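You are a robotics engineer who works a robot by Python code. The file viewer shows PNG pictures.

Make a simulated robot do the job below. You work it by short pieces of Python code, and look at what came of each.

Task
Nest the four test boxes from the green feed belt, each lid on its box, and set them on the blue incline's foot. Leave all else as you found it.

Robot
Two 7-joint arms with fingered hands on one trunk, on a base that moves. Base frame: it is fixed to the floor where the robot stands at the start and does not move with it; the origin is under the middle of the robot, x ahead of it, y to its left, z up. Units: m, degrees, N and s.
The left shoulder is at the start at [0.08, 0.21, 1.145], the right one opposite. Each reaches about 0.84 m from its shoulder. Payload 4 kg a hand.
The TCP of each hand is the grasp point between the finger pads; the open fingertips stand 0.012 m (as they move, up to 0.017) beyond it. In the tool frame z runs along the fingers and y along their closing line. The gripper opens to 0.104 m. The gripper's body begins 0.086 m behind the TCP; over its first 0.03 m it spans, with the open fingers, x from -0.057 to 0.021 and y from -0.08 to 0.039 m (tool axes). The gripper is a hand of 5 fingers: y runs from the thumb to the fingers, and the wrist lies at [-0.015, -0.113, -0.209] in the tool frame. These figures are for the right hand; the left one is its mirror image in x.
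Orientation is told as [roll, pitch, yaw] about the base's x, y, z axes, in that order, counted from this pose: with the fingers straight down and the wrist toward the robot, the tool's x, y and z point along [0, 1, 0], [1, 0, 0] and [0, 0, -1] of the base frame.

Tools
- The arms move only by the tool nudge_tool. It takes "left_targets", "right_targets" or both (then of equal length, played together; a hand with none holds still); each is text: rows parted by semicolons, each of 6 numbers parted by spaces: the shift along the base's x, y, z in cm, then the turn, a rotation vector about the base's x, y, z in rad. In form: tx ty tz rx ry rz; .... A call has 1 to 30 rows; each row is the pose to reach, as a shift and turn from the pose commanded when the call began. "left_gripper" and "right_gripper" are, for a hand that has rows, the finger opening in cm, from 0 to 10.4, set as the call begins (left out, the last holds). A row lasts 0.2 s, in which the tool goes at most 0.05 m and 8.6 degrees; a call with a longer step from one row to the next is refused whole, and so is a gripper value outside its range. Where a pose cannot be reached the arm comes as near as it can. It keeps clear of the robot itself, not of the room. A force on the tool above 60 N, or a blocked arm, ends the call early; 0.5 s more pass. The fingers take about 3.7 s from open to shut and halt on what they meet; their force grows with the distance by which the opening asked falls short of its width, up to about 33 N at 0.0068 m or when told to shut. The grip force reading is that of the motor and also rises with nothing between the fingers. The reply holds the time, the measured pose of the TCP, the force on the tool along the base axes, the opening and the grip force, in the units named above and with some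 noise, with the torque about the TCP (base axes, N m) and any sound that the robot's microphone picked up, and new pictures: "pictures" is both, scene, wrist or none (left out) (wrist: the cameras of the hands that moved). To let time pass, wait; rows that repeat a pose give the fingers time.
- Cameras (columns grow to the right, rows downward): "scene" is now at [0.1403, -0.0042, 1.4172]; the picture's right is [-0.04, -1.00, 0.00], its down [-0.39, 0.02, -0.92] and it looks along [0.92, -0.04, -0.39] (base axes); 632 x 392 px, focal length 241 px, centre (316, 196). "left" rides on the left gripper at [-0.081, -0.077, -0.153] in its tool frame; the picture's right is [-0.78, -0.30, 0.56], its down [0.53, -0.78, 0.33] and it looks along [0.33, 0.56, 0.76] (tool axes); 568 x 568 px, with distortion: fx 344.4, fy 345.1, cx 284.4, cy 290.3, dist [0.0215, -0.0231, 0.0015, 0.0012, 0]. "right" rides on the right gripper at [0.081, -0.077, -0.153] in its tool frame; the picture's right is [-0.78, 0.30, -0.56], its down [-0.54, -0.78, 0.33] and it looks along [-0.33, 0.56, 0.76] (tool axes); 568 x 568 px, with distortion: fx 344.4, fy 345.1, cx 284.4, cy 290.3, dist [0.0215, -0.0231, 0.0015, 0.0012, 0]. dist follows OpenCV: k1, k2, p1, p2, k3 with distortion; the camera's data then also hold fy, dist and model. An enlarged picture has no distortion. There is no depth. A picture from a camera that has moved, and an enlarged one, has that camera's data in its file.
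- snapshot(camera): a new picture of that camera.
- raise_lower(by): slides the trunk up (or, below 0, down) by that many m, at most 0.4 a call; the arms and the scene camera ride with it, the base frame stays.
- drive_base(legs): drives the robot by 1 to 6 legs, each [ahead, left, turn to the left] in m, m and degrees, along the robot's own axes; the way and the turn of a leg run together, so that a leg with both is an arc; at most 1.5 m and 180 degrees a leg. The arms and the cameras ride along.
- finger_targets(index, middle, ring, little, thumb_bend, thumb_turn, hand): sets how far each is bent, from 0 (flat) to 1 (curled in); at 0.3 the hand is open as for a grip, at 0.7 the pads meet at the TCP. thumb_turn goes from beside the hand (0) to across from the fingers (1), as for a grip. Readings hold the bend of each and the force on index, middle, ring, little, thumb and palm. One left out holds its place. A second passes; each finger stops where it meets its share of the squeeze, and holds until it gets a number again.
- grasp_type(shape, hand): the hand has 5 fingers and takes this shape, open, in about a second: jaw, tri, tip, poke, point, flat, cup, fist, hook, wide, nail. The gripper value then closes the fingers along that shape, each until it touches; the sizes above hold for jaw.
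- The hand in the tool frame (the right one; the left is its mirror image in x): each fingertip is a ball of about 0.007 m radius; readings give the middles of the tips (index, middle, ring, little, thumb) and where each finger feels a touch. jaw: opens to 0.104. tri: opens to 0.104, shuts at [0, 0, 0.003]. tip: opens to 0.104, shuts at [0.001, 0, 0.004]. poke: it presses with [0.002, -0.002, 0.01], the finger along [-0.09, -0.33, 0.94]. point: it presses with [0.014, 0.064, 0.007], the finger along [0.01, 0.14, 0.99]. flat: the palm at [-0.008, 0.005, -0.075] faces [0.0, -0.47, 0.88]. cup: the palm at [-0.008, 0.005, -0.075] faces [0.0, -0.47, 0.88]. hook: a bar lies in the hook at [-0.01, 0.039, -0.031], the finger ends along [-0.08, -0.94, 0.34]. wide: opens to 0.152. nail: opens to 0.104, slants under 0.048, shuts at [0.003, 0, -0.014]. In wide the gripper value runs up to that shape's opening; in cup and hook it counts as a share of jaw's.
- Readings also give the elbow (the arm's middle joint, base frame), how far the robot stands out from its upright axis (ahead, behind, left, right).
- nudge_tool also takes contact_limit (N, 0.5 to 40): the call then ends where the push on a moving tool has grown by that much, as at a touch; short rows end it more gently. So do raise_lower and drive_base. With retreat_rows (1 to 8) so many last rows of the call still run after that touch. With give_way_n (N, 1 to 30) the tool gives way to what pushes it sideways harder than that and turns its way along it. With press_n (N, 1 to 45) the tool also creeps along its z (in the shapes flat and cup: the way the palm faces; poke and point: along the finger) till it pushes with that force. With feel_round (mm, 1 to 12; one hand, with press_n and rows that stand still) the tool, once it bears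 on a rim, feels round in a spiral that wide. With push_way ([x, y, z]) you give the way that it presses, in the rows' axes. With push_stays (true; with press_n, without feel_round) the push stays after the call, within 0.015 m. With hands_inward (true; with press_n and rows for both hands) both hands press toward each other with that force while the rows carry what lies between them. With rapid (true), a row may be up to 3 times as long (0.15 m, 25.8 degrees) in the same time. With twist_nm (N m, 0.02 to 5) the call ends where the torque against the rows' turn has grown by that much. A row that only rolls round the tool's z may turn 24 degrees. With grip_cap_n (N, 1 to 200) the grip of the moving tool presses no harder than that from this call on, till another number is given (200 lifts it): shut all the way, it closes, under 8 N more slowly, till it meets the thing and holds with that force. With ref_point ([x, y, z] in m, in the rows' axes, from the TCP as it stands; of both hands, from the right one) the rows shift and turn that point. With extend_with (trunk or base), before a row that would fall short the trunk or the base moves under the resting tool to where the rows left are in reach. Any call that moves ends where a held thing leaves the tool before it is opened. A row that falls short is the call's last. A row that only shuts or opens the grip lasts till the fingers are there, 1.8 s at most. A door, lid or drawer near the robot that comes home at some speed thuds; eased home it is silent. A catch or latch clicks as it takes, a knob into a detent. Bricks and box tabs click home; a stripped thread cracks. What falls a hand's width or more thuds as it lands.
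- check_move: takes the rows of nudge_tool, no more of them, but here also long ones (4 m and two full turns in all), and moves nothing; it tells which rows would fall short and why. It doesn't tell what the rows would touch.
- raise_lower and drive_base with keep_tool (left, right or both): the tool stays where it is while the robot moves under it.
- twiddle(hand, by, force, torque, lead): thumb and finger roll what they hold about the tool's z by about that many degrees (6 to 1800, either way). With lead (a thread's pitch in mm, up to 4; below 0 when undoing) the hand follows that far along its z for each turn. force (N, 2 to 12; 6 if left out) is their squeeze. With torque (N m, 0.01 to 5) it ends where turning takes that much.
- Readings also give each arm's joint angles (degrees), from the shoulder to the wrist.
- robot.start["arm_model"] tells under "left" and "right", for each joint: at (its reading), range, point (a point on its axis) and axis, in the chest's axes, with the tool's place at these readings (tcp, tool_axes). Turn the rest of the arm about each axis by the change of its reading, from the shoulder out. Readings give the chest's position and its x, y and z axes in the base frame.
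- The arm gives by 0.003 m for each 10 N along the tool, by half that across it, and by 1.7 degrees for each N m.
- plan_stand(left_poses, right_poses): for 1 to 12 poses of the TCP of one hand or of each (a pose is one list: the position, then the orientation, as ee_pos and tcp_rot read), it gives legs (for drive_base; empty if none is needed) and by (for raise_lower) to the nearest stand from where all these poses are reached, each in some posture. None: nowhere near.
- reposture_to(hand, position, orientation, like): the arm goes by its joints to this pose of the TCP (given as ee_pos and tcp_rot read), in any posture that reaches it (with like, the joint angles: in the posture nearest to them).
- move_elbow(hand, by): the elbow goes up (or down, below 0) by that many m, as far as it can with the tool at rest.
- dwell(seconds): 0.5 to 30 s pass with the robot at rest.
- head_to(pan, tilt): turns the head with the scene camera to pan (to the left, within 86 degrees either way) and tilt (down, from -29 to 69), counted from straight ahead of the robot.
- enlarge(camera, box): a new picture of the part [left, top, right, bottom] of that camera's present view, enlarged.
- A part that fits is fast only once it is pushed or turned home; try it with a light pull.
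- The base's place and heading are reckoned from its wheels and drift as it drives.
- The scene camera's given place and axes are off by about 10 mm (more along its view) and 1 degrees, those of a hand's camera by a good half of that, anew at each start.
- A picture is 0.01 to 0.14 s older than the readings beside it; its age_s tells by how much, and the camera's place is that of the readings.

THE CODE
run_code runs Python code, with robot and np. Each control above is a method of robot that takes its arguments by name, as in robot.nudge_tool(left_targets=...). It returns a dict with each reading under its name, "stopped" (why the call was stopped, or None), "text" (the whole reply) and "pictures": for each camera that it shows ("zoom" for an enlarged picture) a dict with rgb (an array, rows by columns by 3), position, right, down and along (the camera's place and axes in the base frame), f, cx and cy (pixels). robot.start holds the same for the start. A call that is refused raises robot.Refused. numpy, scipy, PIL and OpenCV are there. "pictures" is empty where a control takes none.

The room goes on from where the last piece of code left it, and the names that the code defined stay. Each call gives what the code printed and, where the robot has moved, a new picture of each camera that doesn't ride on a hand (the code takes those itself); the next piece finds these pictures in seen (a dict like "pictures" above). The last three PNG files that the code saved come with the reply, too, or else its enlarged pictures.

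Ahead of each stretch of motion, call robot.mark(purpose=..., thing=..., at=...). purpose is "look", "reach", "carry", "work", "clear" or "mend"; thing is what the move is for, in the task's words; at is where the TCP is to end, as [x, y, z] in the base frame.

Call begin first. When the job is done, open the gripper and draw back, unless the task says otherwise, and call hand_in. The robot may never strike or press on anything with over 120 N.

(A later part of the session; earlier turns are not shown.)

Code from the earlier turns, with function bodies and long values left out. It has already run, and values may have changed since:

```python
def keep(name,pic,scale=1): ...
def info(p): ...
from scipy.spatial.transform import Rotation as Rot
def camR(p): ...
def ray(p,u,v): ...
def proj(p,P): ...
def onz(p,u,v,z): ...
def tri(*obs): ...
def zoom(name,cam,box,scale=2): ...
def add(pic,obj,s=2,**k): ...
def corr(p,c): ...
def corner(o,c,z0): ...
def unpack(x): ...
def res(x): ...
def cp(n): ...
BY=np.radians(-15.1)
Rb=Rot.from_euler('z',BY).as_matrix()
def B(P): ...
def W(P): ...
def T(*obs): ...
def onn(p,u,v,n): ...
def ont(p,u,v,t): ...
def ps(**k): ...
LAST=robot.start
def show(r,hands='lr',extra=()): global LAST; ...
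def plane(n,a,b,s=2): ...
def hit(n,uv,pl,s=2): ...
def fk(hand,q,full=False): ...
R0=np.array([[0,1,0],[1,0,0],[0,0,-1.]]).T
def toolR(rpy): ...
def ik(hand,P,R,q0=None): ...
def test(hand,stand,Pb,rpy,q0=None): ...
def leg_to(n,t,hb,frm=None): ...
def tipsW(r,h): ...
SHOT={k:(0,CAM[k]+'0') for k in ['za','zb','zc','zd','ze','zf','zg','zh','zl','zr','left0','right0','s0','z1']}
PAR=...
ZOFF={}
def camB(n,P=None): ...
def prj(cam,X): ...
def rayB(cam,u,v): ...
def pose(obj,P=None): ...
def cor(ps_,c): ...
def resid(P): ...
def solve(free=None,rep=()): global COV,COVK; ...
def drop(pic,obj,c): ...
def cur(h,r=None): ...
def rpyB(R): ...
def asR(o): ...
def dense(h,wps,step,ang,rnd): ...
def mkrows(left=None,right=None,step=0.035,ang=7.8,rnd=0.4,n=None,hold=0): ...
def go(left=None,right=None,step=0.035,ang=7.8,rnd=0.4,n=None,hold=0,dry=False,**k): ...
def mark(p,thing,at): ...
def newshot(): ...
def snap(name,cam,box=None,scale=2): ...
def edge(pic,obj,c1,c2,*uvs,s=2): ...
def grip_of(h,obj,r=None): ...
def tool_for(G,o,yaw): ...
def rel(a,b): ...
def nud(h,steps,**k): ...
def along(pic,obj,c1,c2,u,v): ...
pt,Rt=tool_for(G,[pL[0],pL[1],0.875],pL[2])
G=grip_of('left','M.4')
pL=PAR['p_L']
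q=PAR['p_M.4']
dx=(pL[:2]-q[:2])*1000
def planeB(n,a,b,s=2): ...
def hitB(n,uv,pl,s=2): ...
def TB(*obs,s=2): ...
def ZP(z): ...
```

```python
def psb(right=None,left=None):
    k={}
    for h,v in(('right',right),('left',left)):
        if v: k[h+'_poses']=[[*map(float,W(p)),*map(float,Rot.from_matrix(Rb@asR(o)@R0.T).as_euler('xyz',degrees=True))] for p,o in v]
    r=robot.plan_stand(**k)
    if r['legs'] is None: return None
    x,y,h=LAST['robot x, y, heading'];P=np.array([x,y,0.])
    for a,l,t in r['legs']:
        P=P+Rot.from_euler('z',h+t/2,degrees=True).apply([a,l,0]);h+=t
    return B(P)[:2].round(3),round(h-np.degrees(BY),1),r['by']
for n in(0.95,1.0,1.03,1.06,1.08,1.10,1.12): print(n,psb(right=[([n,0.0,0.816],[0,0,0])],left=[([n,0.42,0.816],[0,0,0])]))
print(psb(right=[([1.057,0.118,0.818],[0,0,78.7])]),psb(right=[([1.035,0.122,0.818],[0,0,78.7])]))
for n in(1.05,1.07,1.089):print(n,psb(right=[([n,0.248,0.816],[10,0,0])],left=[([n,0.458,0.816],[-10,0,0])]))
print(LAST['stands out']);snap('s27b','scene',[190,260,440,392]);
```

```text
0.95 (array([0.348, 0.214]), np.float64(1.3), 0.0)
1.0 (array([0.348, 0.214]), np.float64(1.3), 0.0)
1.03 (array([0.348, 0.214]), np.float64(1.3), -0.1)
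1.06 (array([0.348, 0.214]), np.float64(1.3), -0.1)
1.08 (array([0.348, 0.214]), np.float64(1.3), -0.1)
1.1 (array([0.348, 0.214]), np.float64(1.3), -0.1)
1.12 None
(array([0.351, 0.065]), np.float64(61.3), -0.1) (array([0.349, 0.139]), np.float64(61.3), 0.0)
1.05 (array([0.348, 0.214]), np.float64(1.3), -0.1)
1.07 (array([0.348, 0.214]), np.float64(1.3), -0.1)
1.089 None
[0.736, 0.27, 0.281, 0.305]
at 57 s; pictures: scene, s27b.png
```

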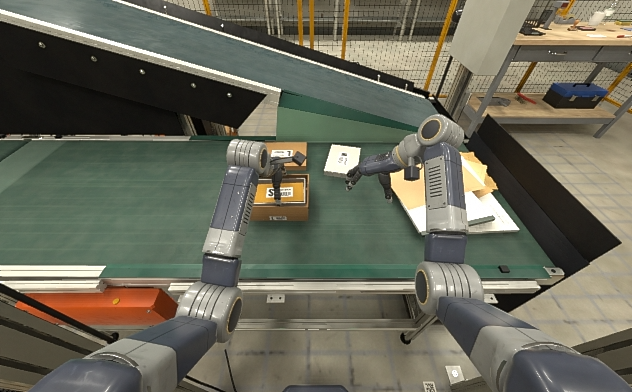

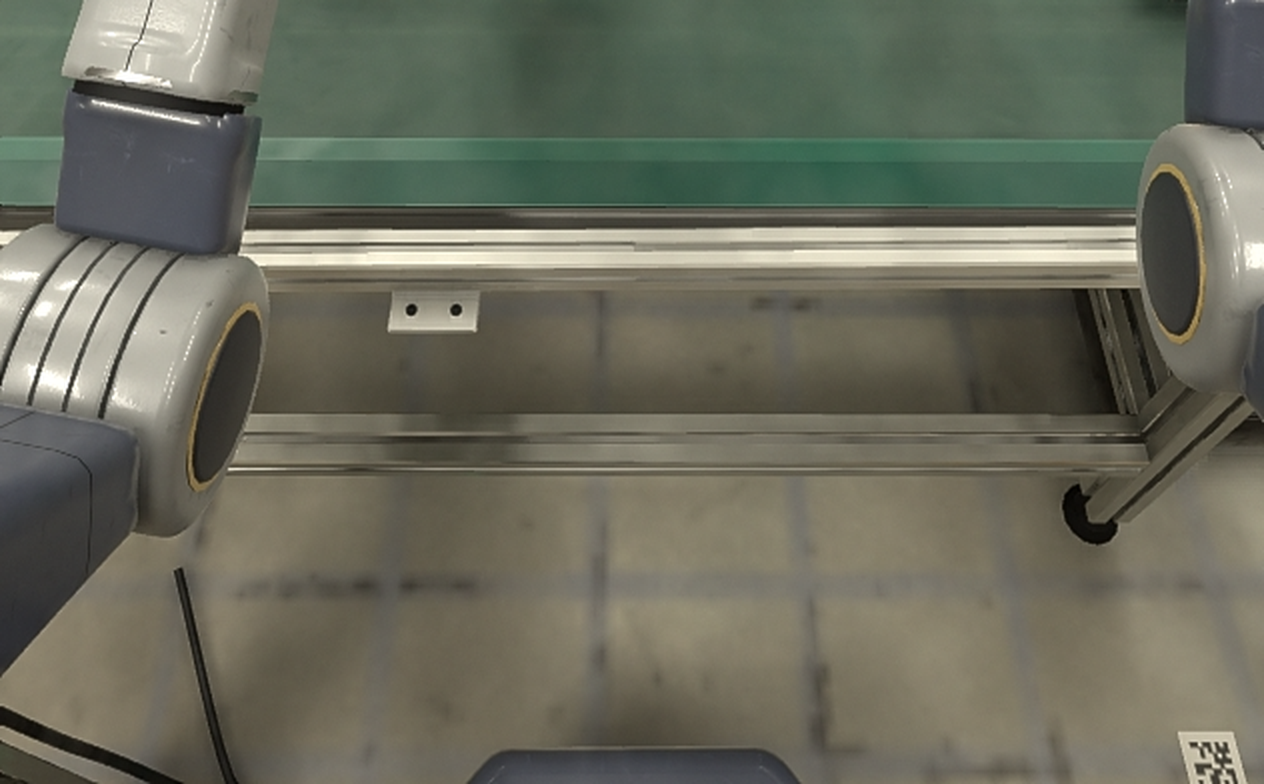

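```python
print('foot',hitB('s27b',(1090,515),ZP(0.005)))
p,R=cur('left');mark('clear','M test box',[0.70,0.46,0.90])
r=go(left=[(p+[0,0,0.03],R,0.015),([0.70,0.46,0.905],[0,0,-8])])
lg=leg_to(0.354,0.214,8);print(lg)
mark('reach','M lid',[1.042,0.121,0.815])
r=robot.drive_base(legs=[lg]);show(r);print(B([*r['robot x, y, heading'][:2],0]),r['stands out'])
PAR['st1']=np.zeros(6);CUR=2
snap('l28','left');snap('r28','right');snap('s28','scene',[230,150,420,285]);
```

```text
foot [ 0.6584 -0.2445  0.005 ]
t 59.5 stopped: None base [0.2458, 0.1522, -13.8] chest [0.2451, 0.1463, 1.1445]
left B [0.6981 0.4608 0.9054] rot [-0.5, 0.1, -23.0] F [ 0.5  0.5 -0.8] Tq [-0.01, -0.02, 0.03] gap 0.1111 gf 0.0 [0.0, 0.0, 0.0, 0.1, 0.0, 0.0]
   elbow [0.406  0.4479 0.8771] q [11.7, 31.2, 1.0, 107.1, 13.1, -103.0, -14.7]
   tips [[-0.0056, 0.0602, 0.002], [0.0106, 0.0645, 0.0006], [0.0267, 0.0654, -0.0023], [0.0432, 0.0622, -0.0221], [-0.0002, -0.0635, -0.0014]] [0.28, 0.27, 0.27, 0.24, 0.38, 0.97]
  + left joints allow a turn about the tool's z of [180.0, -200.0]
[0.1562, -0.0097, 6.7]
t 61.7 stopped: None base [0.3954, 0.1067, -7.9] chest [0.3979, 0.109, 1.1445]
left B [0.8249 0.5171 0.9043] rot [-0.3, 0.0, -16.8] F [-0.4  0.1 -0.2] Tq [-0.02, -0.04, -0.02] gap 0.1111 gf 0.1 [0.0, 0.0, 0.0, 0.0, 0.1, 0.0]
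   elbow [0.5373 0.4739 0.8778] q [11.6, 31.3, 1.0, 107.1, 13.0, -103.1, -14.6]
   tips [[-0.0056, 0.0602, 0.002], [0.0106, 0.0645, 0.0006], [0.0267, 0.0654, -0.0023], [0.0432, 0.0622, -0.0221], [-0.0002, -0.0635, -0.0014]] [0.28, 0.27, 0.27, 0.24, 0.38, 0.97]
right B [0.9668 0.1396 0.9026] rot [-0.1, 0.1, 56.0] F [-0.1 -0.4 -0.6] Tq [0.0, -0.02, 0.02] gap 0.1038 gf 0.0 [0.0, 0.0, 0.0, 0.0, 0.0, 0.0]
   elbow [0.688  0.0151 0.9544] q [6.2, 53.5, -1.6, 65.7, 36.1, -101.0, -55.9]
   tips [[0.0059, 0.0582, 0.0029], [-0.0103, 0.0584, 0.0037], [-0.0281, 0.0588, 0.0003], [-0.0426, 0.0572, -0.0184], [-0.0003, -0.0592, 0.0023]] [0.3, 0.3, 0.3, 0.3, 0.3, 0.97]
[0.354 0.206 0.   ] [0.673, 0.27, 0.322, 0.305]
at 62 s; pictures: scene, l28.png, r28.png, s28.png
```

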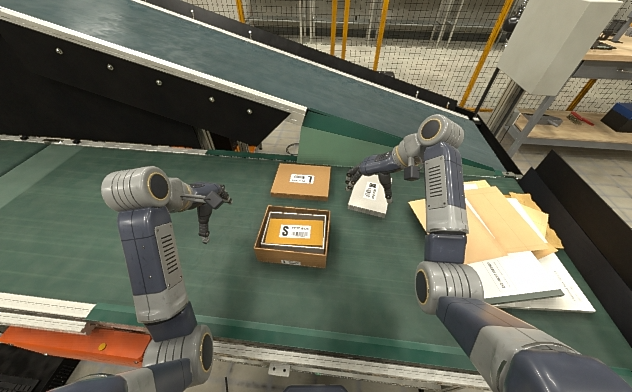

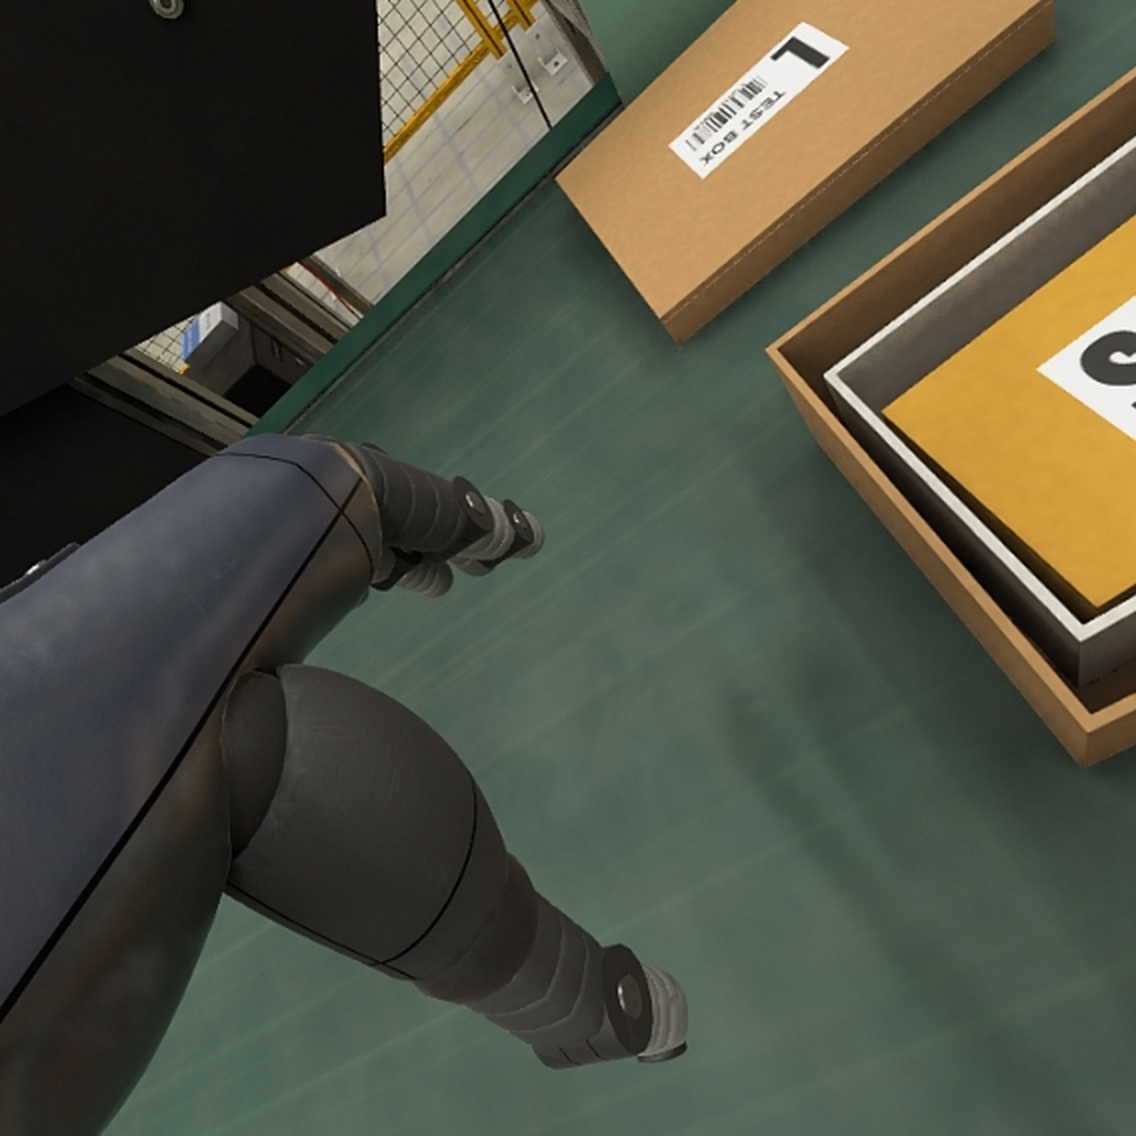

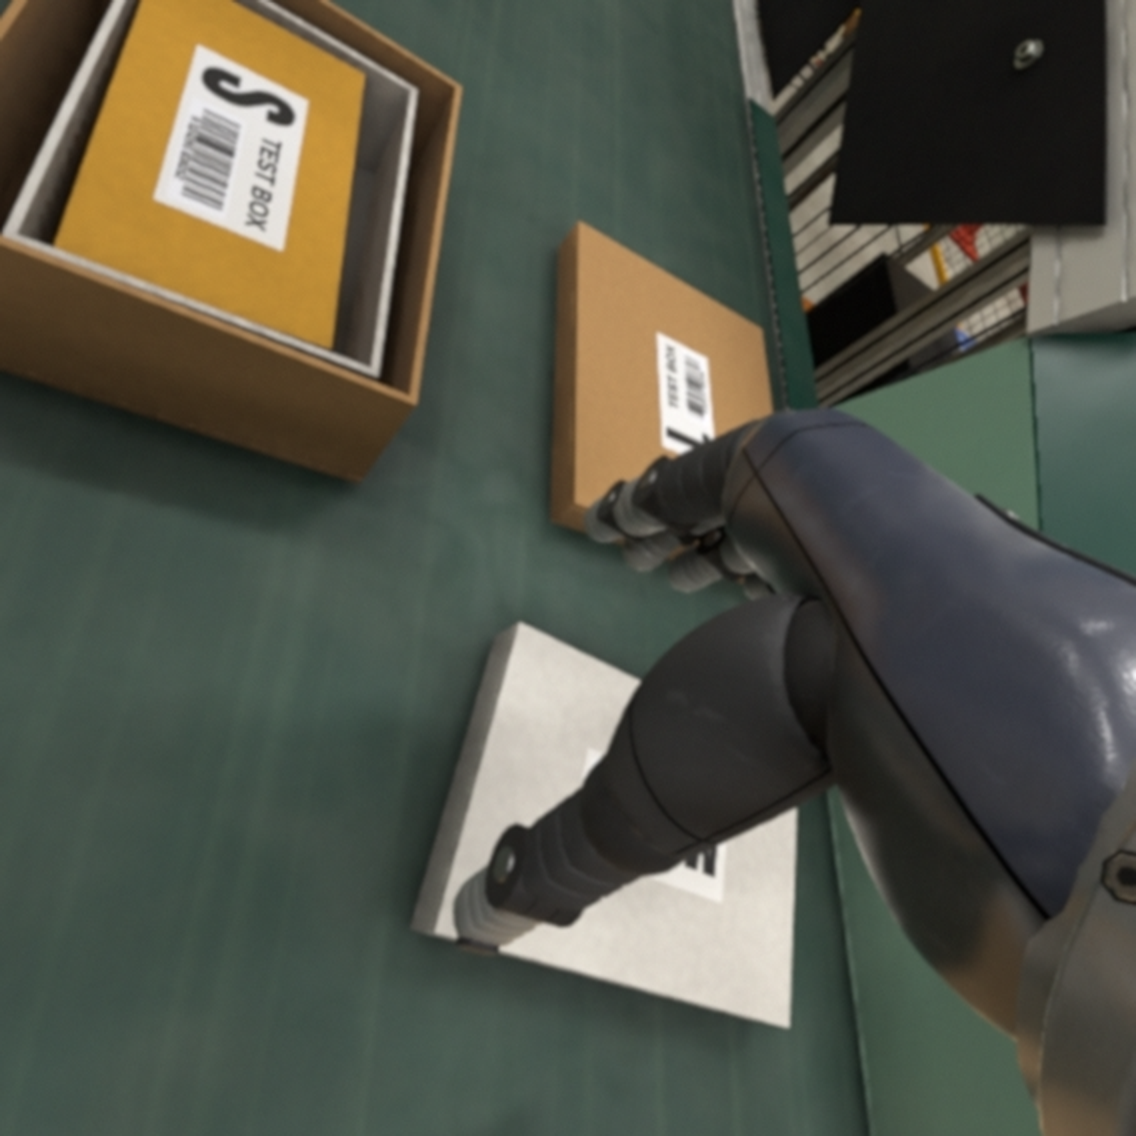

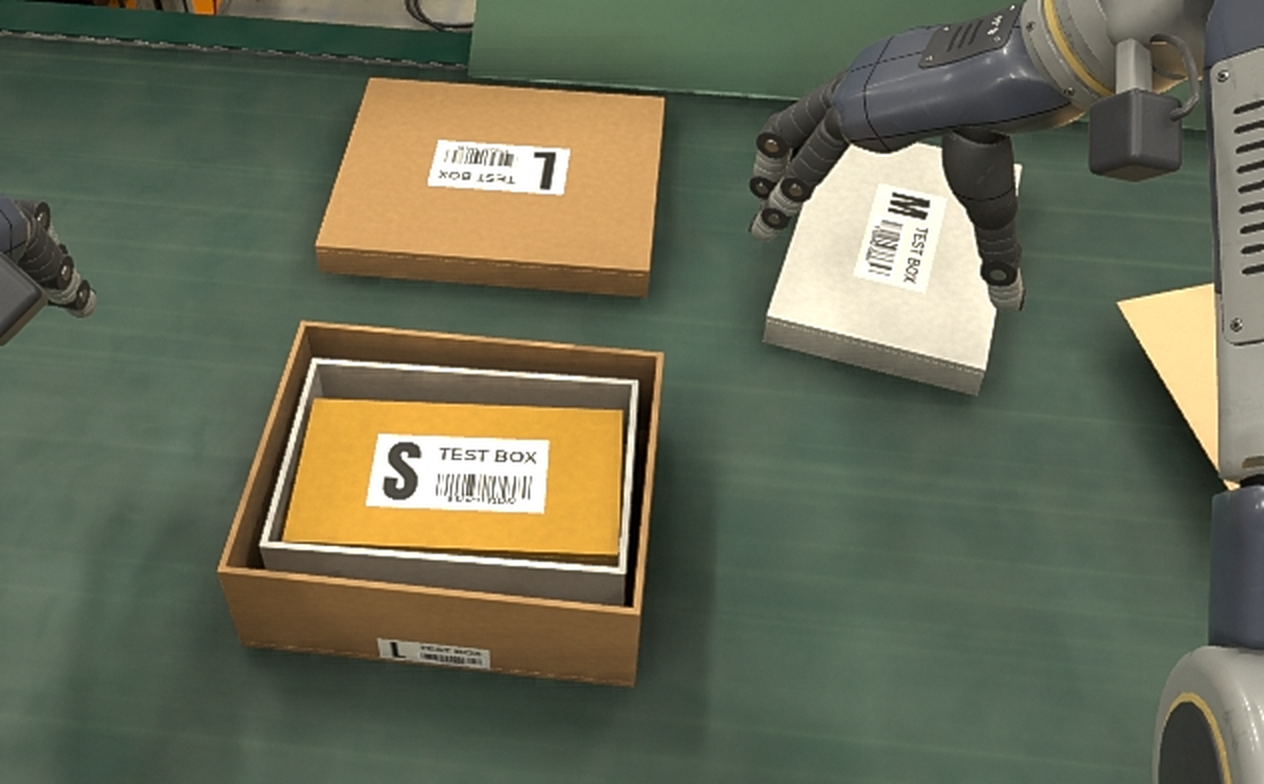

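```python
add('l28','L',tBL=(765,349),tFL=(1087,732),bFL=(1083,770));add('l28','M.5',tBL=(823,373),tFL=(1081,642))
add('l28','Ll',tBL=(555,180),tFL=(662,321),bFL=(680,346))
add('r28','L',tBL=(462,86),tBR=(416,405),bBR=(358,484));add('r28','M.5',tBL=(418,87),tBR=(379,377))
add('r28','Ll',tFL=(579,221),tBL=(763,328),tFR=(574,504),bFR=(551,522))
add('r28','Ml',tFL=(521,621),tFR=(433,935),bFR=(412,929),tBR=(790,1028))
add('s28','L',tBL=(302,321),tBR=(663,352),tFR=(640,613),tFL=(219,571),bFR=(634,686),bFL=(243,646))
add('s28','M.5',tBL=(312,359),tBR=(638,381),tFR=(626,572),tFL=(261,546))
add('s28','Ll',tBL=(370,78),tBR=(665,97),tFR=(650,271),tFL=(316,246),bFR=(648,297))
add('s28','Ml',tFL=(767,315),tFR=(982,371),bFR=(976,396),bFL=(764,341),tBR=(1022,165))
solve(rep=('z0','st1','p_M.5','p_L','p_Ml','c_right'));rel('M.5','L')
o,Ro,d=pose('Ml')
for off,roll in[(0.005,0),(0.012,0),(0.018,0),(0.012,4),(0.018,4),(0.025,4)]:
    Rg=toolR([roll,0,np.degrees(PAR['p_Ml'][2])+90]);g=o-Ro[:,0]*off-[0,0,0.007];print(off,roll,g);go(dry=True,right=[(g+[0,0,0.04],Rg),(g,Rg)])
```

```text
rms 0.83 4
z0 [0.8007] +- [0.0005] 
c_right [ 0.0043  0.0071 -0.0039 -0.0002 -0.0146 -0.0032] +- [0.0003 0.0003 0.0004 0.0008 0.0008 0.0006] 
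p_Ml [ 1.0635  0.1137 -0.2033] +- [0.0006 0.0005 0.0012] yaw/tilts [-11.65]
p_L [0.8515 0.3288 0.0129] +- [0.0004 0.0004 0.0011] yaw/tilts [0.74]
p_Ll [1.0916 0.3495 0.0255] +- [0.0006 0.0005 0.0015] yaw/tilts [1.46]
p_M.5 [0.854  0.3283 0.0427] +- [0.0004 0.0004 0.0014] yaw/tilts [2.45]
st1 [ 0.0022 -0.      0.0003  0.001   0.0003 -0.0044] +- [0.0004 0.0006 0.0002 0.0005 0.0005 0.0009] 
  off right0 S bFR [-2.8  1. ]
  off r9 Sl tFR [ 3.2 -0.6]
  off r9 Ll tFR [3.  0.9]
  off r10 S.3 tBR [3.8 0.3]
  off r25 M.3 tBR [0.8 2.9]
  off r26 M.4 tBR [2.8 4. ]
  off r26 M.4 tBL [2.8 2.1]
  off s28 Ml tFR [ 2.8 -0.8]
tFL [-53.4  77.6  -6.8]
tFR [-48.6 -82.   -6.8]
tBR [ 58.4 -78.8  -6.8]
tBL [53.7 80.8 -6.8]
bFL [-53.4  77.6 -58.5]
bFR [-48.6 -82.  -58.5]
bBR [ 58.4 -78.8 -58.5]
bBL [ 53.7  80.8 -58.5]
half [71.7 89.7 31.3]
0.005 0 [1.0586 0.1147 0.8147]
every row is in reach
right fingertips at the last pose, as now bent (base frame): [[1.073, -0.111, 0.812], [1.089, -0.118, 0.811], [1.104, -0.126, 0.815], [1.116, -0.134, 0.834], [1.026, -0.218, 0.813]]
0.012 0 [1.0518 0.1161 0.8147]
every row is in reach
right fingertips at the last pose, as now bent (base frame): [[1.067, -0.108, 0.812], [1.082, -0.115, 0.811], [1.098, -0.122, 0.815], [1.11, -0.131, 0.834], [1.019, -0.215, 0.813]]
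0.018 0 [1.0459 0.1174 0.8147]
every row is in reach
right fingertips at the last pose, as now bent (base frame): [[1.061, -0.105, 0.812], [1.077, -0.112, 0.811], [1.092, -0.12, 0.815], [1.105, -0.128, 0.834], [1.014, -0.212, 0.813]]
0.012 4 [1.0518 0.1161 0.8147]
right hand would fall short: row 5 (row 5: joint 4 at its end (1 is at the shoulder); short by 0.029 m and 0.0 degrees; the last pose is in reach with the trunk moved by -0.1 m; with extend_with the robot looks for a place from which the rows are in reach)
right fingertips at the last pose, as now bent (base frame): [[1.067, -0.108, 0.812], [1.082, -0.115, 0.81], [1.097, -0.122, 0.813], [1.111, -0.132, 0.831], [1.019, -0.215, 0.813]]
0.018 4 [1.0459 0.1174 0.8147]
right hand would fall short: row 4 (row 4: joint 4 at its end (1 is at the shoulder); short by 0.01 m and 0.0 degrees; the last pose is in reach with the trunk moved by -0.05 m; with extend_with the robot looks for a place from which the rows are in reach)
right fingertips at the last pose, as now bent (base frame): [[1.061, -0.105, 0.812], [1.077, -0.112, 0.81], [1.092, -0.12, 0.813], [1.106, -0.129, 0.831], [1.014, -0.212, 0.813]]
0.025 4 [1.039  0.1188 0.8147]
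every row is in reach
right fingertips at the last pose, as now bent (base frame): [[1.055, -0.102, 0.812], [1.071, -0.109, 0.81], [1.086, -0.117, 0.813], [1.1, -0.126, 0.831], [1.008, -0.209, 0.813]]
at 62 s; pictures: scene
```

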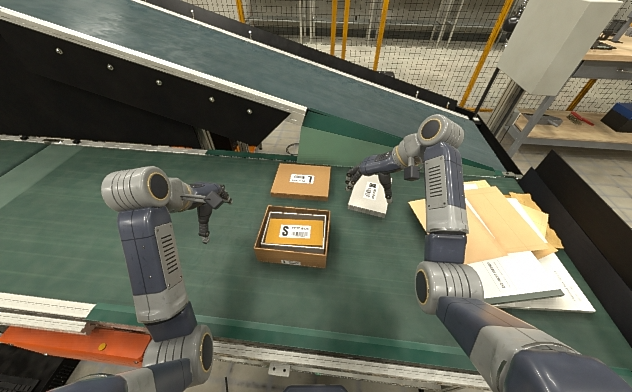

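```python
st=(0.355,0.209,7.3,1.1445)
for P,yw in[([0.80,0.565,0.895],-28),([0.82,0.57,0.895],-25),([0.84,0.57,0.895],-30)]:
    test('left',st,P,[0,0,yw],LAST['left_joint angles']);go(dry=True,left=[(P,[0,0,yw])])
    Rt=toolR([0,0,yw]);p0,Rc=cur('left');o,Rcam,pp=camB('l28');cam=(np.array(P)+Rt@Rc.T@(o-p0),Rt@Rc.T@Rcam,pp)
    print([prj(cam,cor(pose('L'),c)+[0,0,0.015])[0].round(0) for c in['tFL','tBL','tBR','tFR']])
for z in(0.92,0.87): test('right',st,[0.854,0.344,z],[0,0,2.5]);test('right',st,[0.852,0.224,z],[10,0,0]);test('left',st,[0.852,0.434,z],[-10,0,0])
```

```text
left [0.8, 0.565, 0.895] [0, 0, -28] err 0.0 [  23.   35.    5.   97.   32. -110.  -46.] elbow [0.541 0.504 0.888] wrist [0.707 0.631 1.104]
every row is in reach
left fingertips at the last pose, as now bent (base frame): [[0.96, 0.291, 0.893], [0.975, 0.3, 0.894], [0.987, 0.311, 0.897], [0.995, 0.325, 0.917], [0.874, 0.38, 0.896]]
[array([494., 146.]), array([299., 114.]), array([430., -85.]), array([629., -88.])]
left [0.82, 0.57, 0.895] [0, 0, -25] err 0.0 [  22.   37.    5.   94.   30. -107.  -44.] elbow [0.55  0.506 0.894] wrist [0.724 0.632 1.104]
every row is in reach
left fingertips at the last pose, as now bent (base frame): [[0.983, 0.292, 0.893], [0.997, 0.303, 0.894], [1.009, 0.314, 0.897], [1.017, 0.328, 0.917], [0.892, 0.377, 0.896]]
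[array([562., 153.]), array([334., 107.]), array([ 484., -105.]), array([600.,   4.])]
left [0.84, 0.57, 0.895] [0, 0, -30] err 0.0 [  22.   41.    4.   87.   31. -106.  -48.] elbow [0.564 0.513 0.905] wrist [0.749 0.64  1.104]
every row is in reach
left fingertips at the last pose, as now bent (base frame): [[0.999, 0.284, 0.893], [1.014, 0.293, 0.894], [1.026, 0.303, 0.897], [1.035, 0.317, 0.917], [0.916, 0.376, 0.896]]
[array([586., 147.]), array([334., 118.]), array([467., -95.]), array([613., -23.])]
right [0.854, 0.344, 0.92] [0, 0, 2.5] err 0.0 [ -31.   47.  -15.   83.  -16. -103.   41.] elbow [0.625 0.134 0.927] wrist [0.741 0.324 1.129]
right [0.852, 0.224, 0.92] [10, 0, 0] err 0.0 [ -17.   33.   -8.  107.   -7. -103.   31.] elbow [0.593 0.067 0.882] wrist [0.739 0.173 1.123]
left [0.852, 0.434, 0.92] [-10, 0, 0] err 0.0 [   3.   34.   -1.  104.   15. -102.    1.] elbow [0.556 0.456 0.887] wrist [0.739 0.485 1.123]
right [0.854, 0.344, 0.87] [0, 0, 2.5] err 0.0 [-30.  41. -16.  82. -17. -96.  44.] elbow [0.608 0.117 0.907] wrist [0.741 0.324 1.079]
right [0.852, 0.224, 0.87] [10, 0, 0] err 0.0 [-15.  25.  -9. 105.  -8. -94.  32.] elbow [0.561 0.05  0.865] wrist [0.739 0.173 1.073]
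left [0.852, 0.434, 0.87] [-10, 0, 0] err 0.0 [  4.  27.  -2. 102.  15. -93.  -1.] elbow [0.521 0.451 0.869] wrist [0.739 0.485 1.073]
at 62 s; pictures: scene
```

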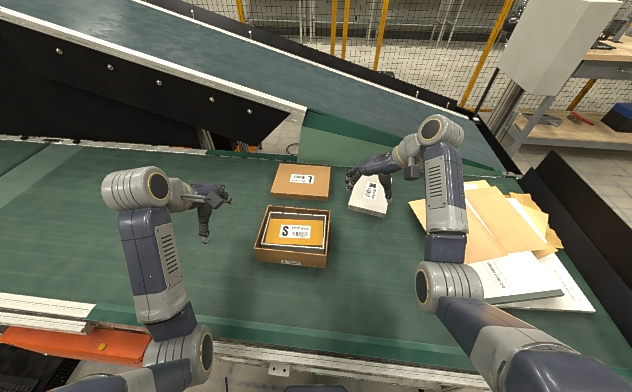

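```python
o,Ro,d=pose('Ml');Rg=toolR([0,-1,np.degrees(PAR['p_Ml'][2])+90]);g=o-Ro[:,0]*0.016-[0,0,0.007]
mark('reach','M lid',g)
r=robot.grasp_type(shape='wide',hand='right');LAST=r
r=go(right=[(g+[-0.004,0,0.035],Rg,0.028),(g,Rg,0.009)],left=[([0.80,0.565,0.895],[0,0,-28])],right_gripper=13.2,hold=2);print(g)
snap('r29','right');snap('s29','scene',[325,160,425,222]);
```

```text
t 64.9 stopped: None base [0.3954, 0.1067, -7.9] chest [0.3984, 0.1089, 1.1445]
left B [0.8008 0.5644 0.8965] rot [-0.4, -0.1, -43.0] F [-0.   0.1 -0.2] Tq [-0.01, -0.03, 0.01] gap 0.1111 gf 0.0 [0.0, 0.0, 0.1, 0.0, 0.1, 0.0]
   elbow [0.5438 0.5048 0.8889] q [23.4, 35.3, 4.8, 97.6, 32.3, -110.9, -45.2]
   tips [[-0.0056, 0.0602, 0.002], [0.0106, 0.0645, 0.0006], [0.0267, 0.0654, -0.0023], [0.0432, 0.0622, -0.0221], [-0.0002, -0.0635, -0.0014]] [0.28, 0.27, 0.27, 0.24, 0.38, 0.97]
right B [1.0496 0.1168 0.8153] rot [-0.1, -0.8, 62.9] F [ 0.3 -0.3  0.3] Tq [-0.01, 0.02, -0.01] gap 0.1318 gf 0.1 [0.0, 0.1, 0.1, 0.0, 0.0, 0.0]
   elbow [0.7343 0.0042 1.026 ] q [8.6, 70.2, -1.1, 15.9, 38.9, -79.9, -83.9]
   tips [[0.0058, 0.073, -0.0065], [-0.0121, 0.0727, -0.0052], [-0.0283, 0.0736, -0.0082], [-0.0435, 0.0703, -0.0287], [-0.0001, -0.0747, -0.0067]] [0.22, 0.22, 0.2, 0.13, 0.0, 1.0]
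  + left_mean force [-0.12, -0.16, 0.27]
  + right_mean force [-0.03, -0.04, -0.25]
  + left joints allow a turn about the tool's z of [150.0, -240.0]
  + right joints allow a turn about the tool's z of [150.0, 0.0]
[1.0479 0.1169 0.8147]
at 65 s; pictures: scene, r29.png, s29.png
```

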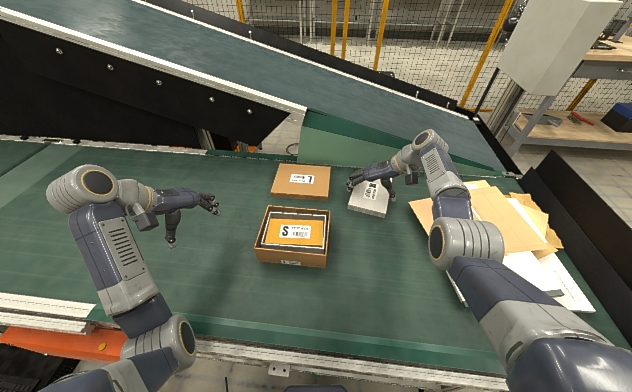

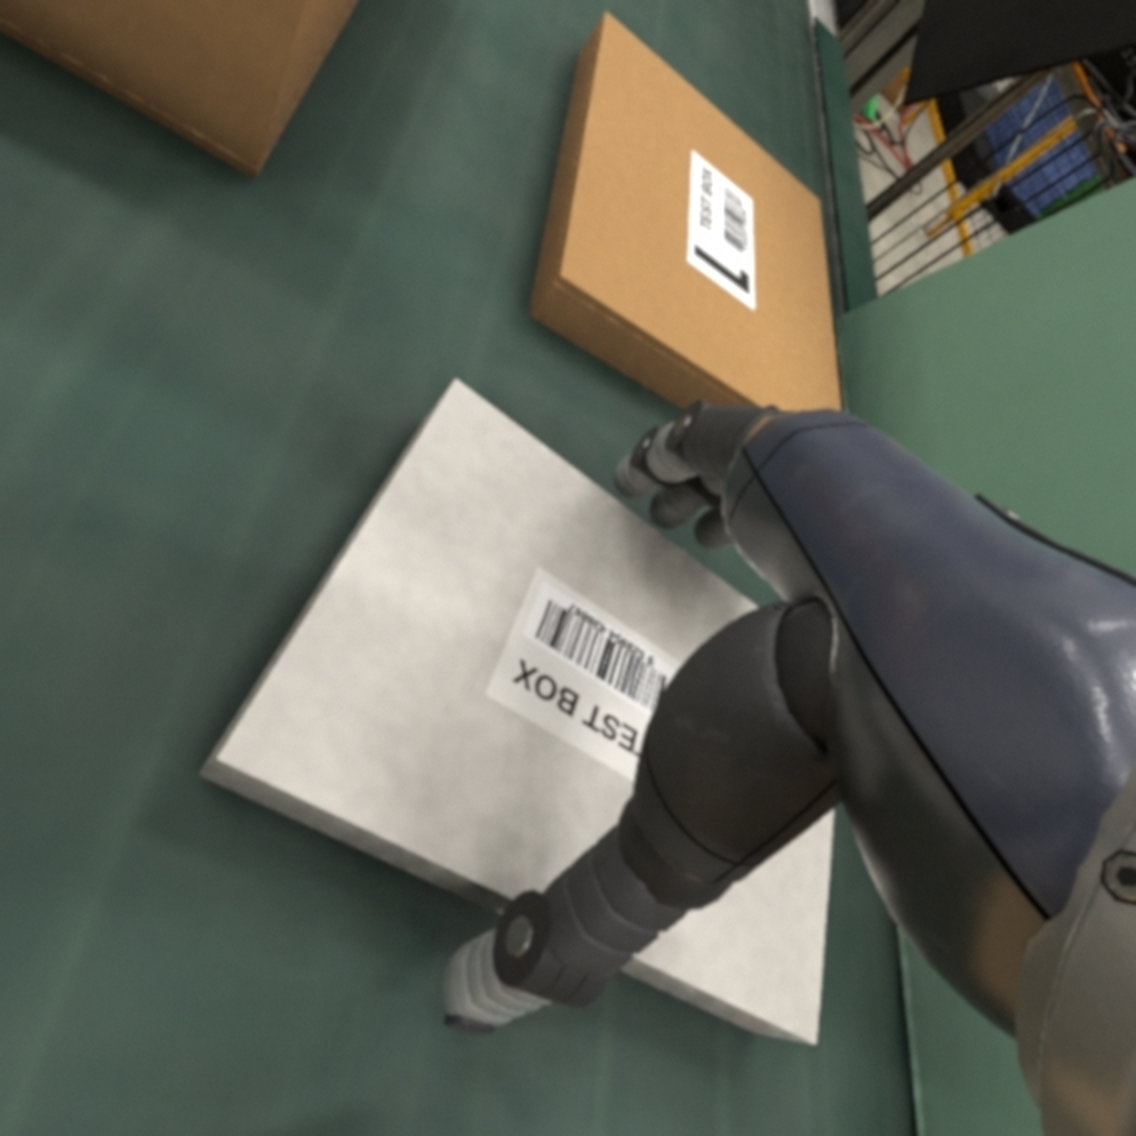

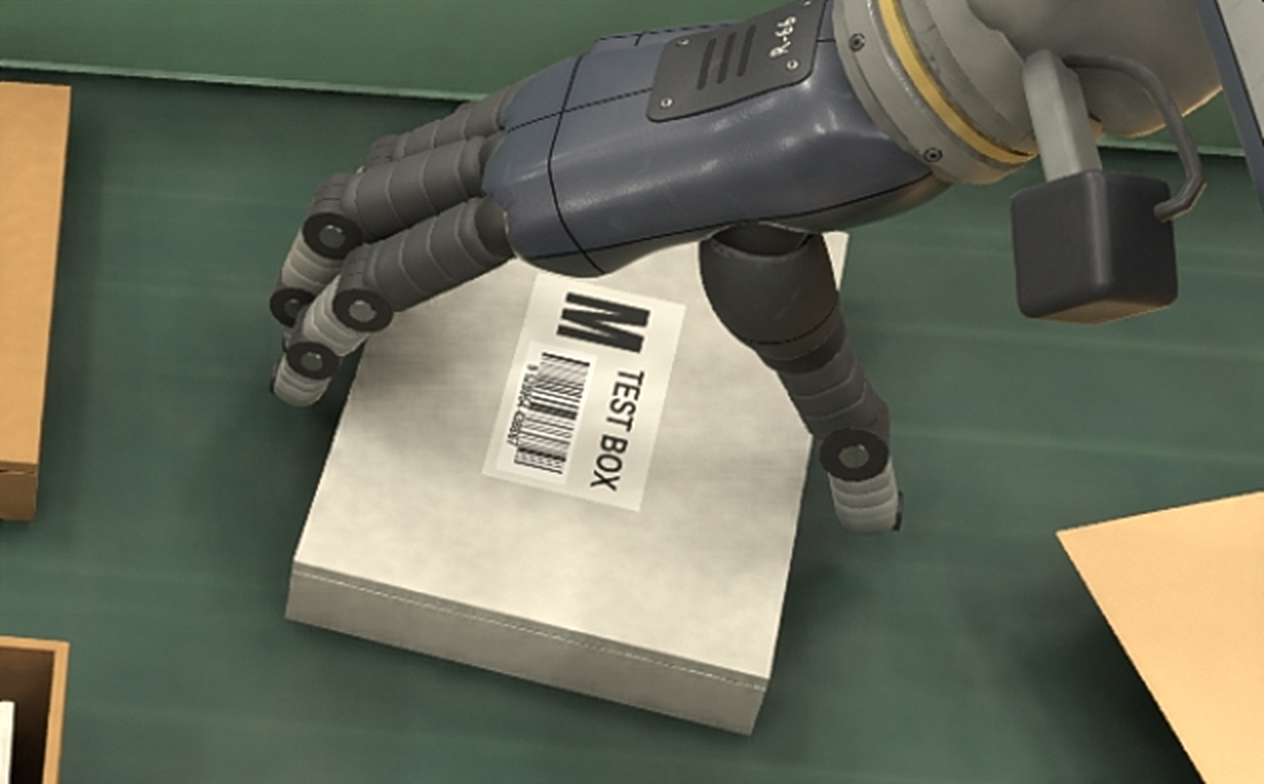

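```python
add('r29','Ml',tFL=(456,377),tFR=(217,759),bFR=(199,774),tBR=(817,1046))
add('r29','Ll',tFL=(606,11),tBL=(820,201),tFR=(560,274),bFR=(530,316));add('r29','L',bBR=(255,178))
add('s29','Ml',tFL=(294,560),tFR=(770,679),bFR=(752,736),bFL=(286,617),tBR=(849,233));add('s29','Ll',tBR=(71,86),tFR=(38,463));add('s29','L',tBR=(69,642))
OFFQ=True
import io,contextlib
def qsolve(rep):
    b=io.StringIO()
    with contextlib.redirect_stdout(b): solve(rep=rep)
    last=[k for k in SHOT if SHOT[k][1].endswith('@%s'%LAST['clock'])]
    print('\n'.join(l for l in b.getvalue().split('\n') if l and(not l.startswith('  off') or any(k in l for k in last))))
qsolve(('p_Ml',));G=grip_of('right','Ml');print(G)
r=nud('right',[[0,0,-1.5]]*5,right_gripper=10.8,grip_cap_n=9)
snap('r30','right')
ff=r['right_finger forces']
if ff[4]>4 and ff[0]>1:
    p,R=cur('right');mark('carry','M lid',[0.854,0.343,0.871])
    r=go(right=[(p+[0,0,0.008],R,0.004),(p+[-0.004,0,0.025],R,0.009)],hold=1)
    snap('r31','right');snap('s31','scene',[325,160,425,222])
```

```text
rms 0.83 3
p_Ml [ 1.0641  0.1144 -0.2024] +- [0.0005 0.0004 0.001 ] yaw/tilts [-11.59]
(array([-0.0146,  0.0008, -0.0066]), array([[-1.    ,  0.0071, -0.0017],
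       [ 0.0071,  0.9999,  0.014 ],
       [ 0.0018,  0.0139, -0.9999]]))
t 66.3 stopped: None base [0.3954, 0.1067, -7.9] chest [0.3984, 0.109, 1.1445]
right B [1.0484 0.1161 0.813 ] rot [0.0, -0.8, 62.9] F [-0.2  0.8  0.1] Tq [0.02, -0.03, 0.01] gap 0.1175 gf 8.7 [4.7, 1.2, 1.6, 0.1, 7.6, 0.0]
   elbow [0.733  0.0031 1.0257] q [8.6, 70.1, -1.1, 15.7, 38.9, -79.7, -84.0]
   tips [[0.0067, 0.0656, -0.0006], [-0.011, 0.0649, 0.0001], [-0.0281, 0.0651, -0.002], [-0.0435, 0.0592, -0.0207], [0.0002, -0.0645, 0.0]] [0.27, 0.27, 0.27, 0.3, 0.2, 0.97]
  + left_mean force [0.1, 0.14, -0.31]
  + right_mean force [-0.01, 0.03, 0.4]
  + right_touch [[0.0071, 0.0591, -0.0076], [-0.0108, 0.0588, 0.0001], [-0.0276, 0.0586, -0.0056], None, [-0.0003, -0.057, -0.009]]
  + right joints allow a turn about the tool's z of [150.0, 0.0]
t 67.5 stopped: None base [0.3954, 0.1067, -7.9] chest [0.3983, 0.109, 1.1445]
right B [1.0441 0.1162 0.8387] rot [-0.1, -0.8, 62.9] F [-0.1  0.4  0.1] Tq [0.0, -0.01, -0.01] gap 0.1172 gf 9.0 [6.2, 1.8, 2.9, 0.0, 11.1, 0.0]
   elbow [0.7303 0.0022 1.0163] q [8.8, 68.4, -1.3, 23.9, 38.5, -84.8, -80.0]
   tips [[0.0062, 0.066, -0.0022], [-0.011, 0.0649, 0.0001], [-0.0273, 0.0653, -0.0031], [-0.0435, 0.0592, -0.0207], [0.0, -0.0615, -0.0005]] [0.27, 0.27, 0.27, 0.3, 0.38, 0.97]
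  + right_touch [[0.0068, 0.0612, -0.008], [-0.0104, 0.0598, -0.0001], [-0.0262, 0.0608, -0.0049], None, [0.0001, -0.0564, -0.0075]]
  + right joints allow a turn about the tool's z of [160.0, -10.0]
at 67 s; pictures: scene, r30.png, r31.png, s31.png
```

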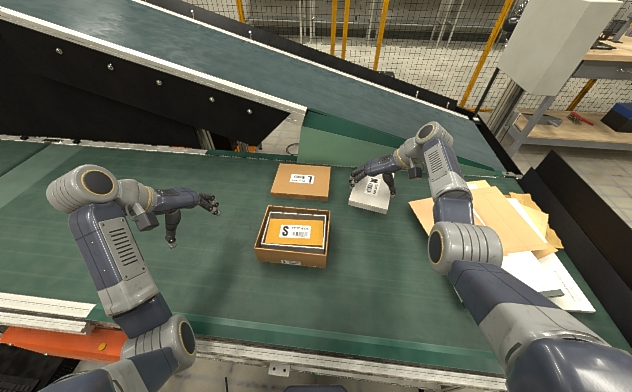

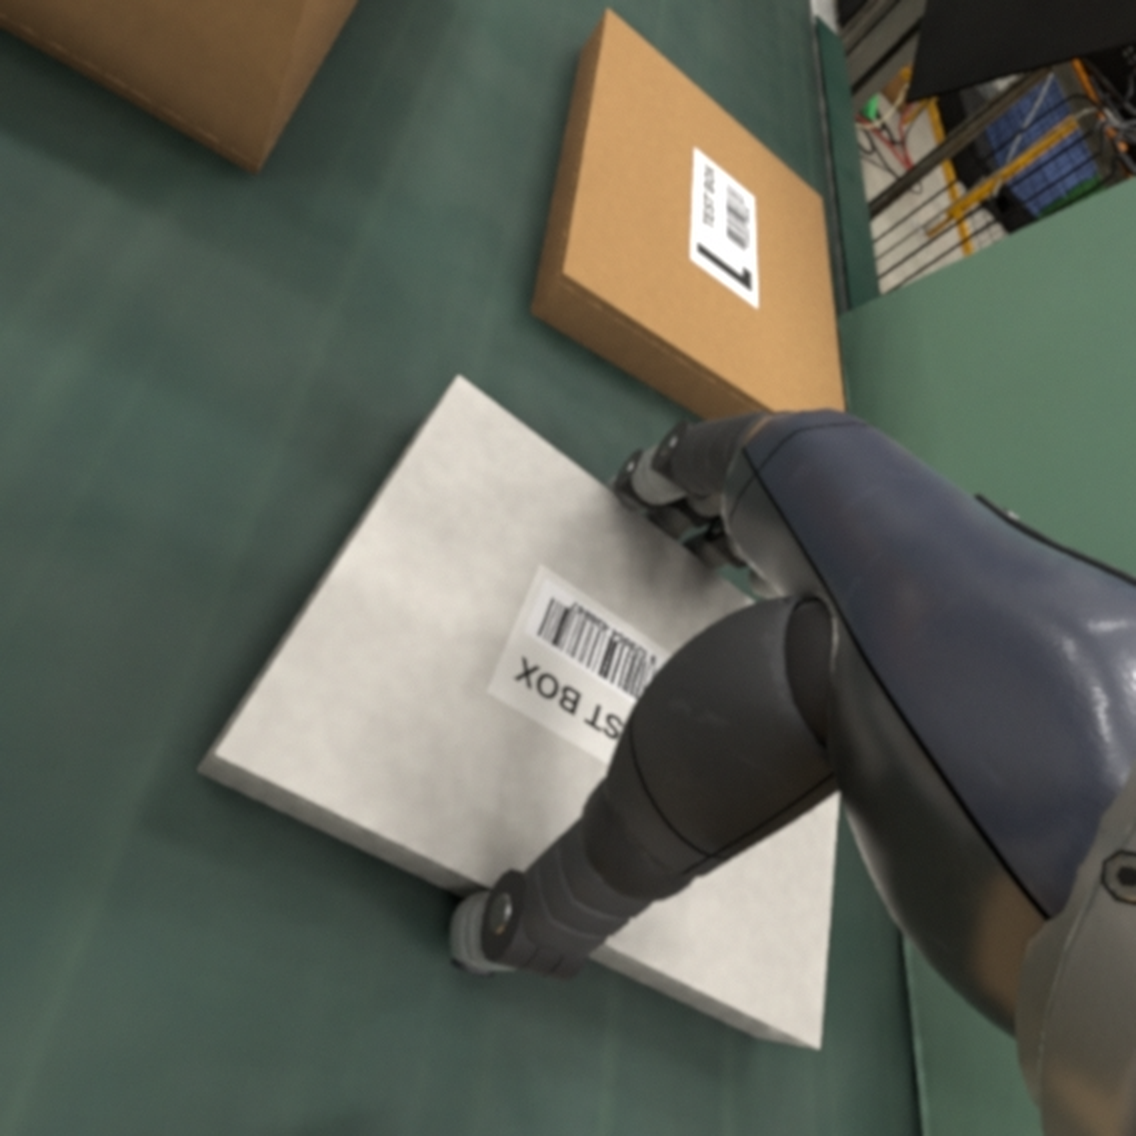

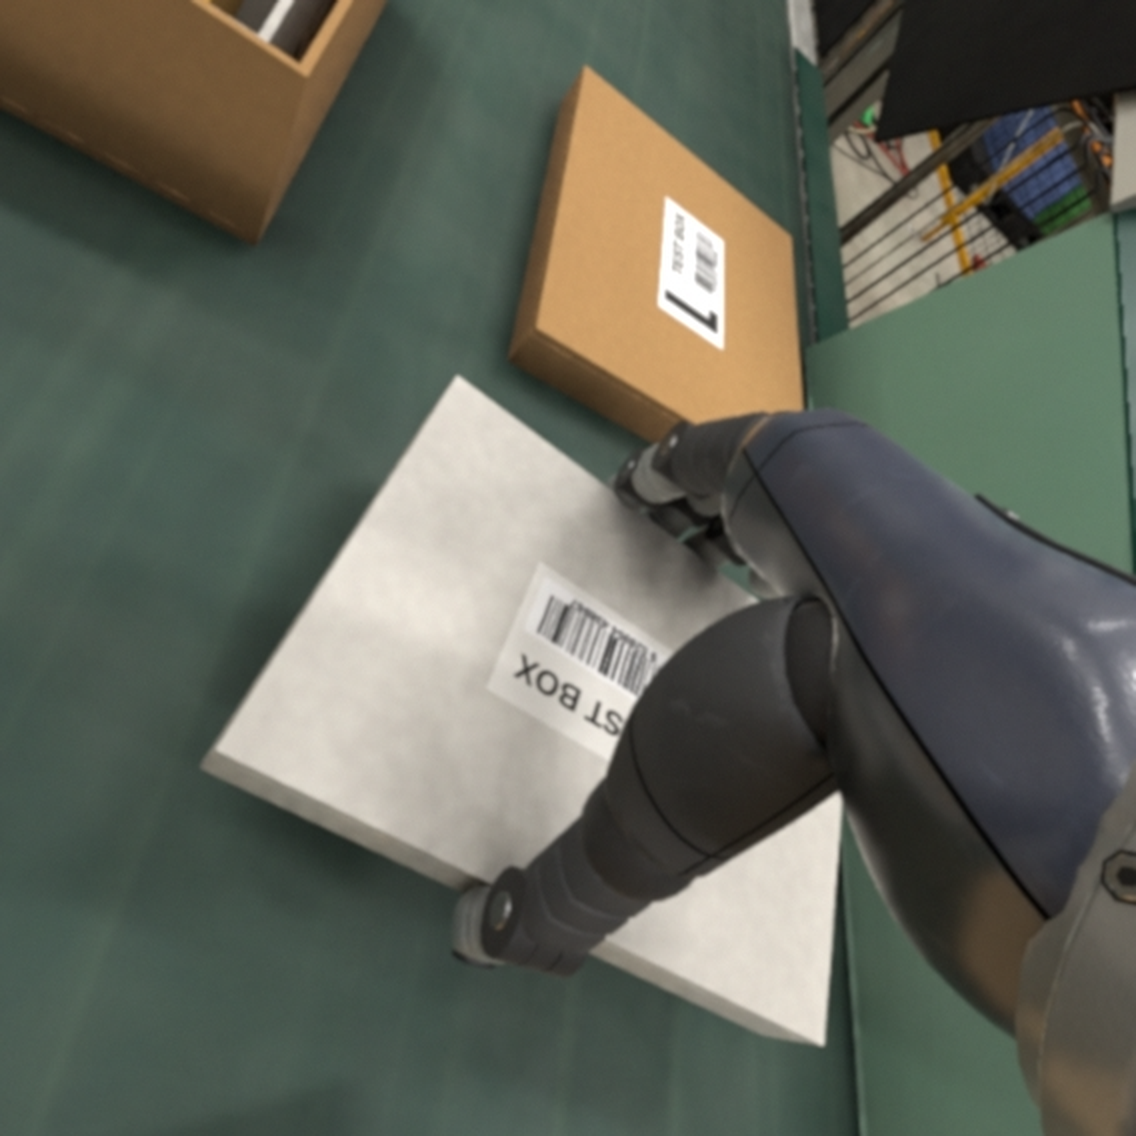

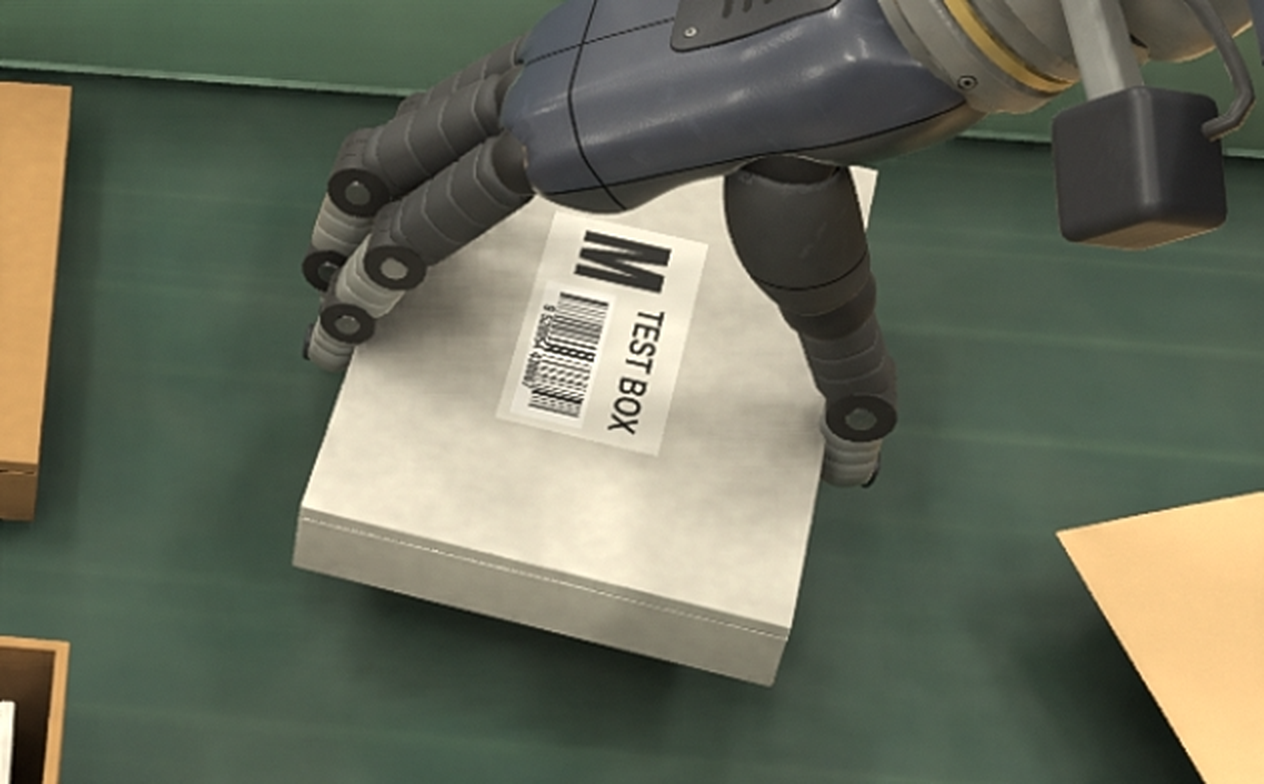

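```python
PAR['p_Ml.1']=np.r_[PAR['p_Ml'],0.847,0,0]
add('r31','Ml.1',tFL=(458,374),tFR=(216,747),bFR=(199,767),tBR=(825,1047))
add('r31','Ll',tFL=(586,65),tBL=(792,238),tFR=(535,326),bFR=(508,358));add('r31','L',bBR=(257,245),tBR=(307,77))
add('s31','Ml.1',tFL=(302,505),tFR=(790,627),bFR=(772,686),bFL=(293,565),tBR=(879,171));add('s31','Ll',tBR=(72,86),tFR=(39,463));add('s31','L',tBR=(70,642))
qsolve(('p_Ml.1','p_M.5'));G=grip_of('right','Ml.1');print(G)
pM=PAR['p_M.5'];pt,Rt=tool_for(G,[pM[0],pM[1],0.893],pM[2]-np.pi/2);print(pt,rpyB(Rt))
p,R=cur('right');e=rpyB(Rt)
kw=dict(right=[(p+[-0.03,0.005,0.05],rpyB(R)-[0,0,8],0.018),([0.95,0.20,0.912],[e[0],e[1],42],0.026),(pt+[0.004,-0.006,0.026],Rt,0.026),(pt,Rt,0.008)])
go(dry=True,**kw)
r=go(hold=2,**kw)
snap('r32','right');snap('l32','left',[270,0,540,270]);snap('s32','scene',[230,188,360,270]);
```

```text
rms 0.82 4
p_M.5 [0.8541 0.3288 0.0434] +- [0.0003 0.0003 0.0013] yaw/tilts [2.49]
p_Ml.1 [ 1.0579  0.1151 -0.2129  0.8491 -0.0121 -0.014 ] +- [0.0005 0.0004 0.0016 0.0005 0.0033 0.0033] yaw/tilts [-12.2   -0.69  -0.8 ]
(array([-0.0138,  0.002 , -0.0104]), array([[-0.9999, -0.0035,  0.0144],
       [-0.0032,  0.9997,  0.0228],
       [-0.0145,  0.0228, -0.9996]]))
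[0.8518 0.3427 0.8828] [ 0.8264 -1.3091  2.6713]
every row is in reach
right fingertips at the last pose, as now bent (base frame): [[0.977, 0.101, 0.886], [0.973, 0.085, 0.884], [0.969, 0.069, 0.887], [0.959, 0.055, 0.905], [0.851, 0.122, 0.882]]
t 72.3 stopped: None base [0.3954, 0.1067, -7.9] chest [0.398, 0.1098, 1.1443]
right B [0.8511 0.3416 0.8821] rot [0.6, -1.7, -12.0] F [-0.5 -0.3 -0.4] Tq [0.0, -0.02, 0.03] gap 0.118 gf 8.5 [6.7, 1.1, 3.5, 0.0, 11.5, 0.0]
   elbow [0.5995 0.1216 0.9033] q [-31.8, 40.1, -13.6, 85.8, -19.0, -97.1, 41.8]
   tips [[0.0068, 0.0651, -0.0011], [-0.011, 0.0649, 0.0001], [-0.0276, 0.0642, -0.0011], [-0.0435, 0.0592, -0.0207], [-0.0007, -0.0623, -0.0006]] [0.28, 0.27, 0.27, 0.3, 0.18, 0.98]
  + left_mean force [-0.07, 0.01, -0.11]
  + right_mean force [0.0, 0.19, -0.24]
  + right_touch [[0.008, 0.0594, -0.0082], [-0.011, 0.059, 0.0004], [-0.0277, 0.0592, -0.0047], None, [0.0, -0.0577, -0.0073]]
  + right joints allow a turn about the tool's z of [100.0, -170.0]
at 72 s; pictures: scene, r32.png, l32.png, s32.png
```

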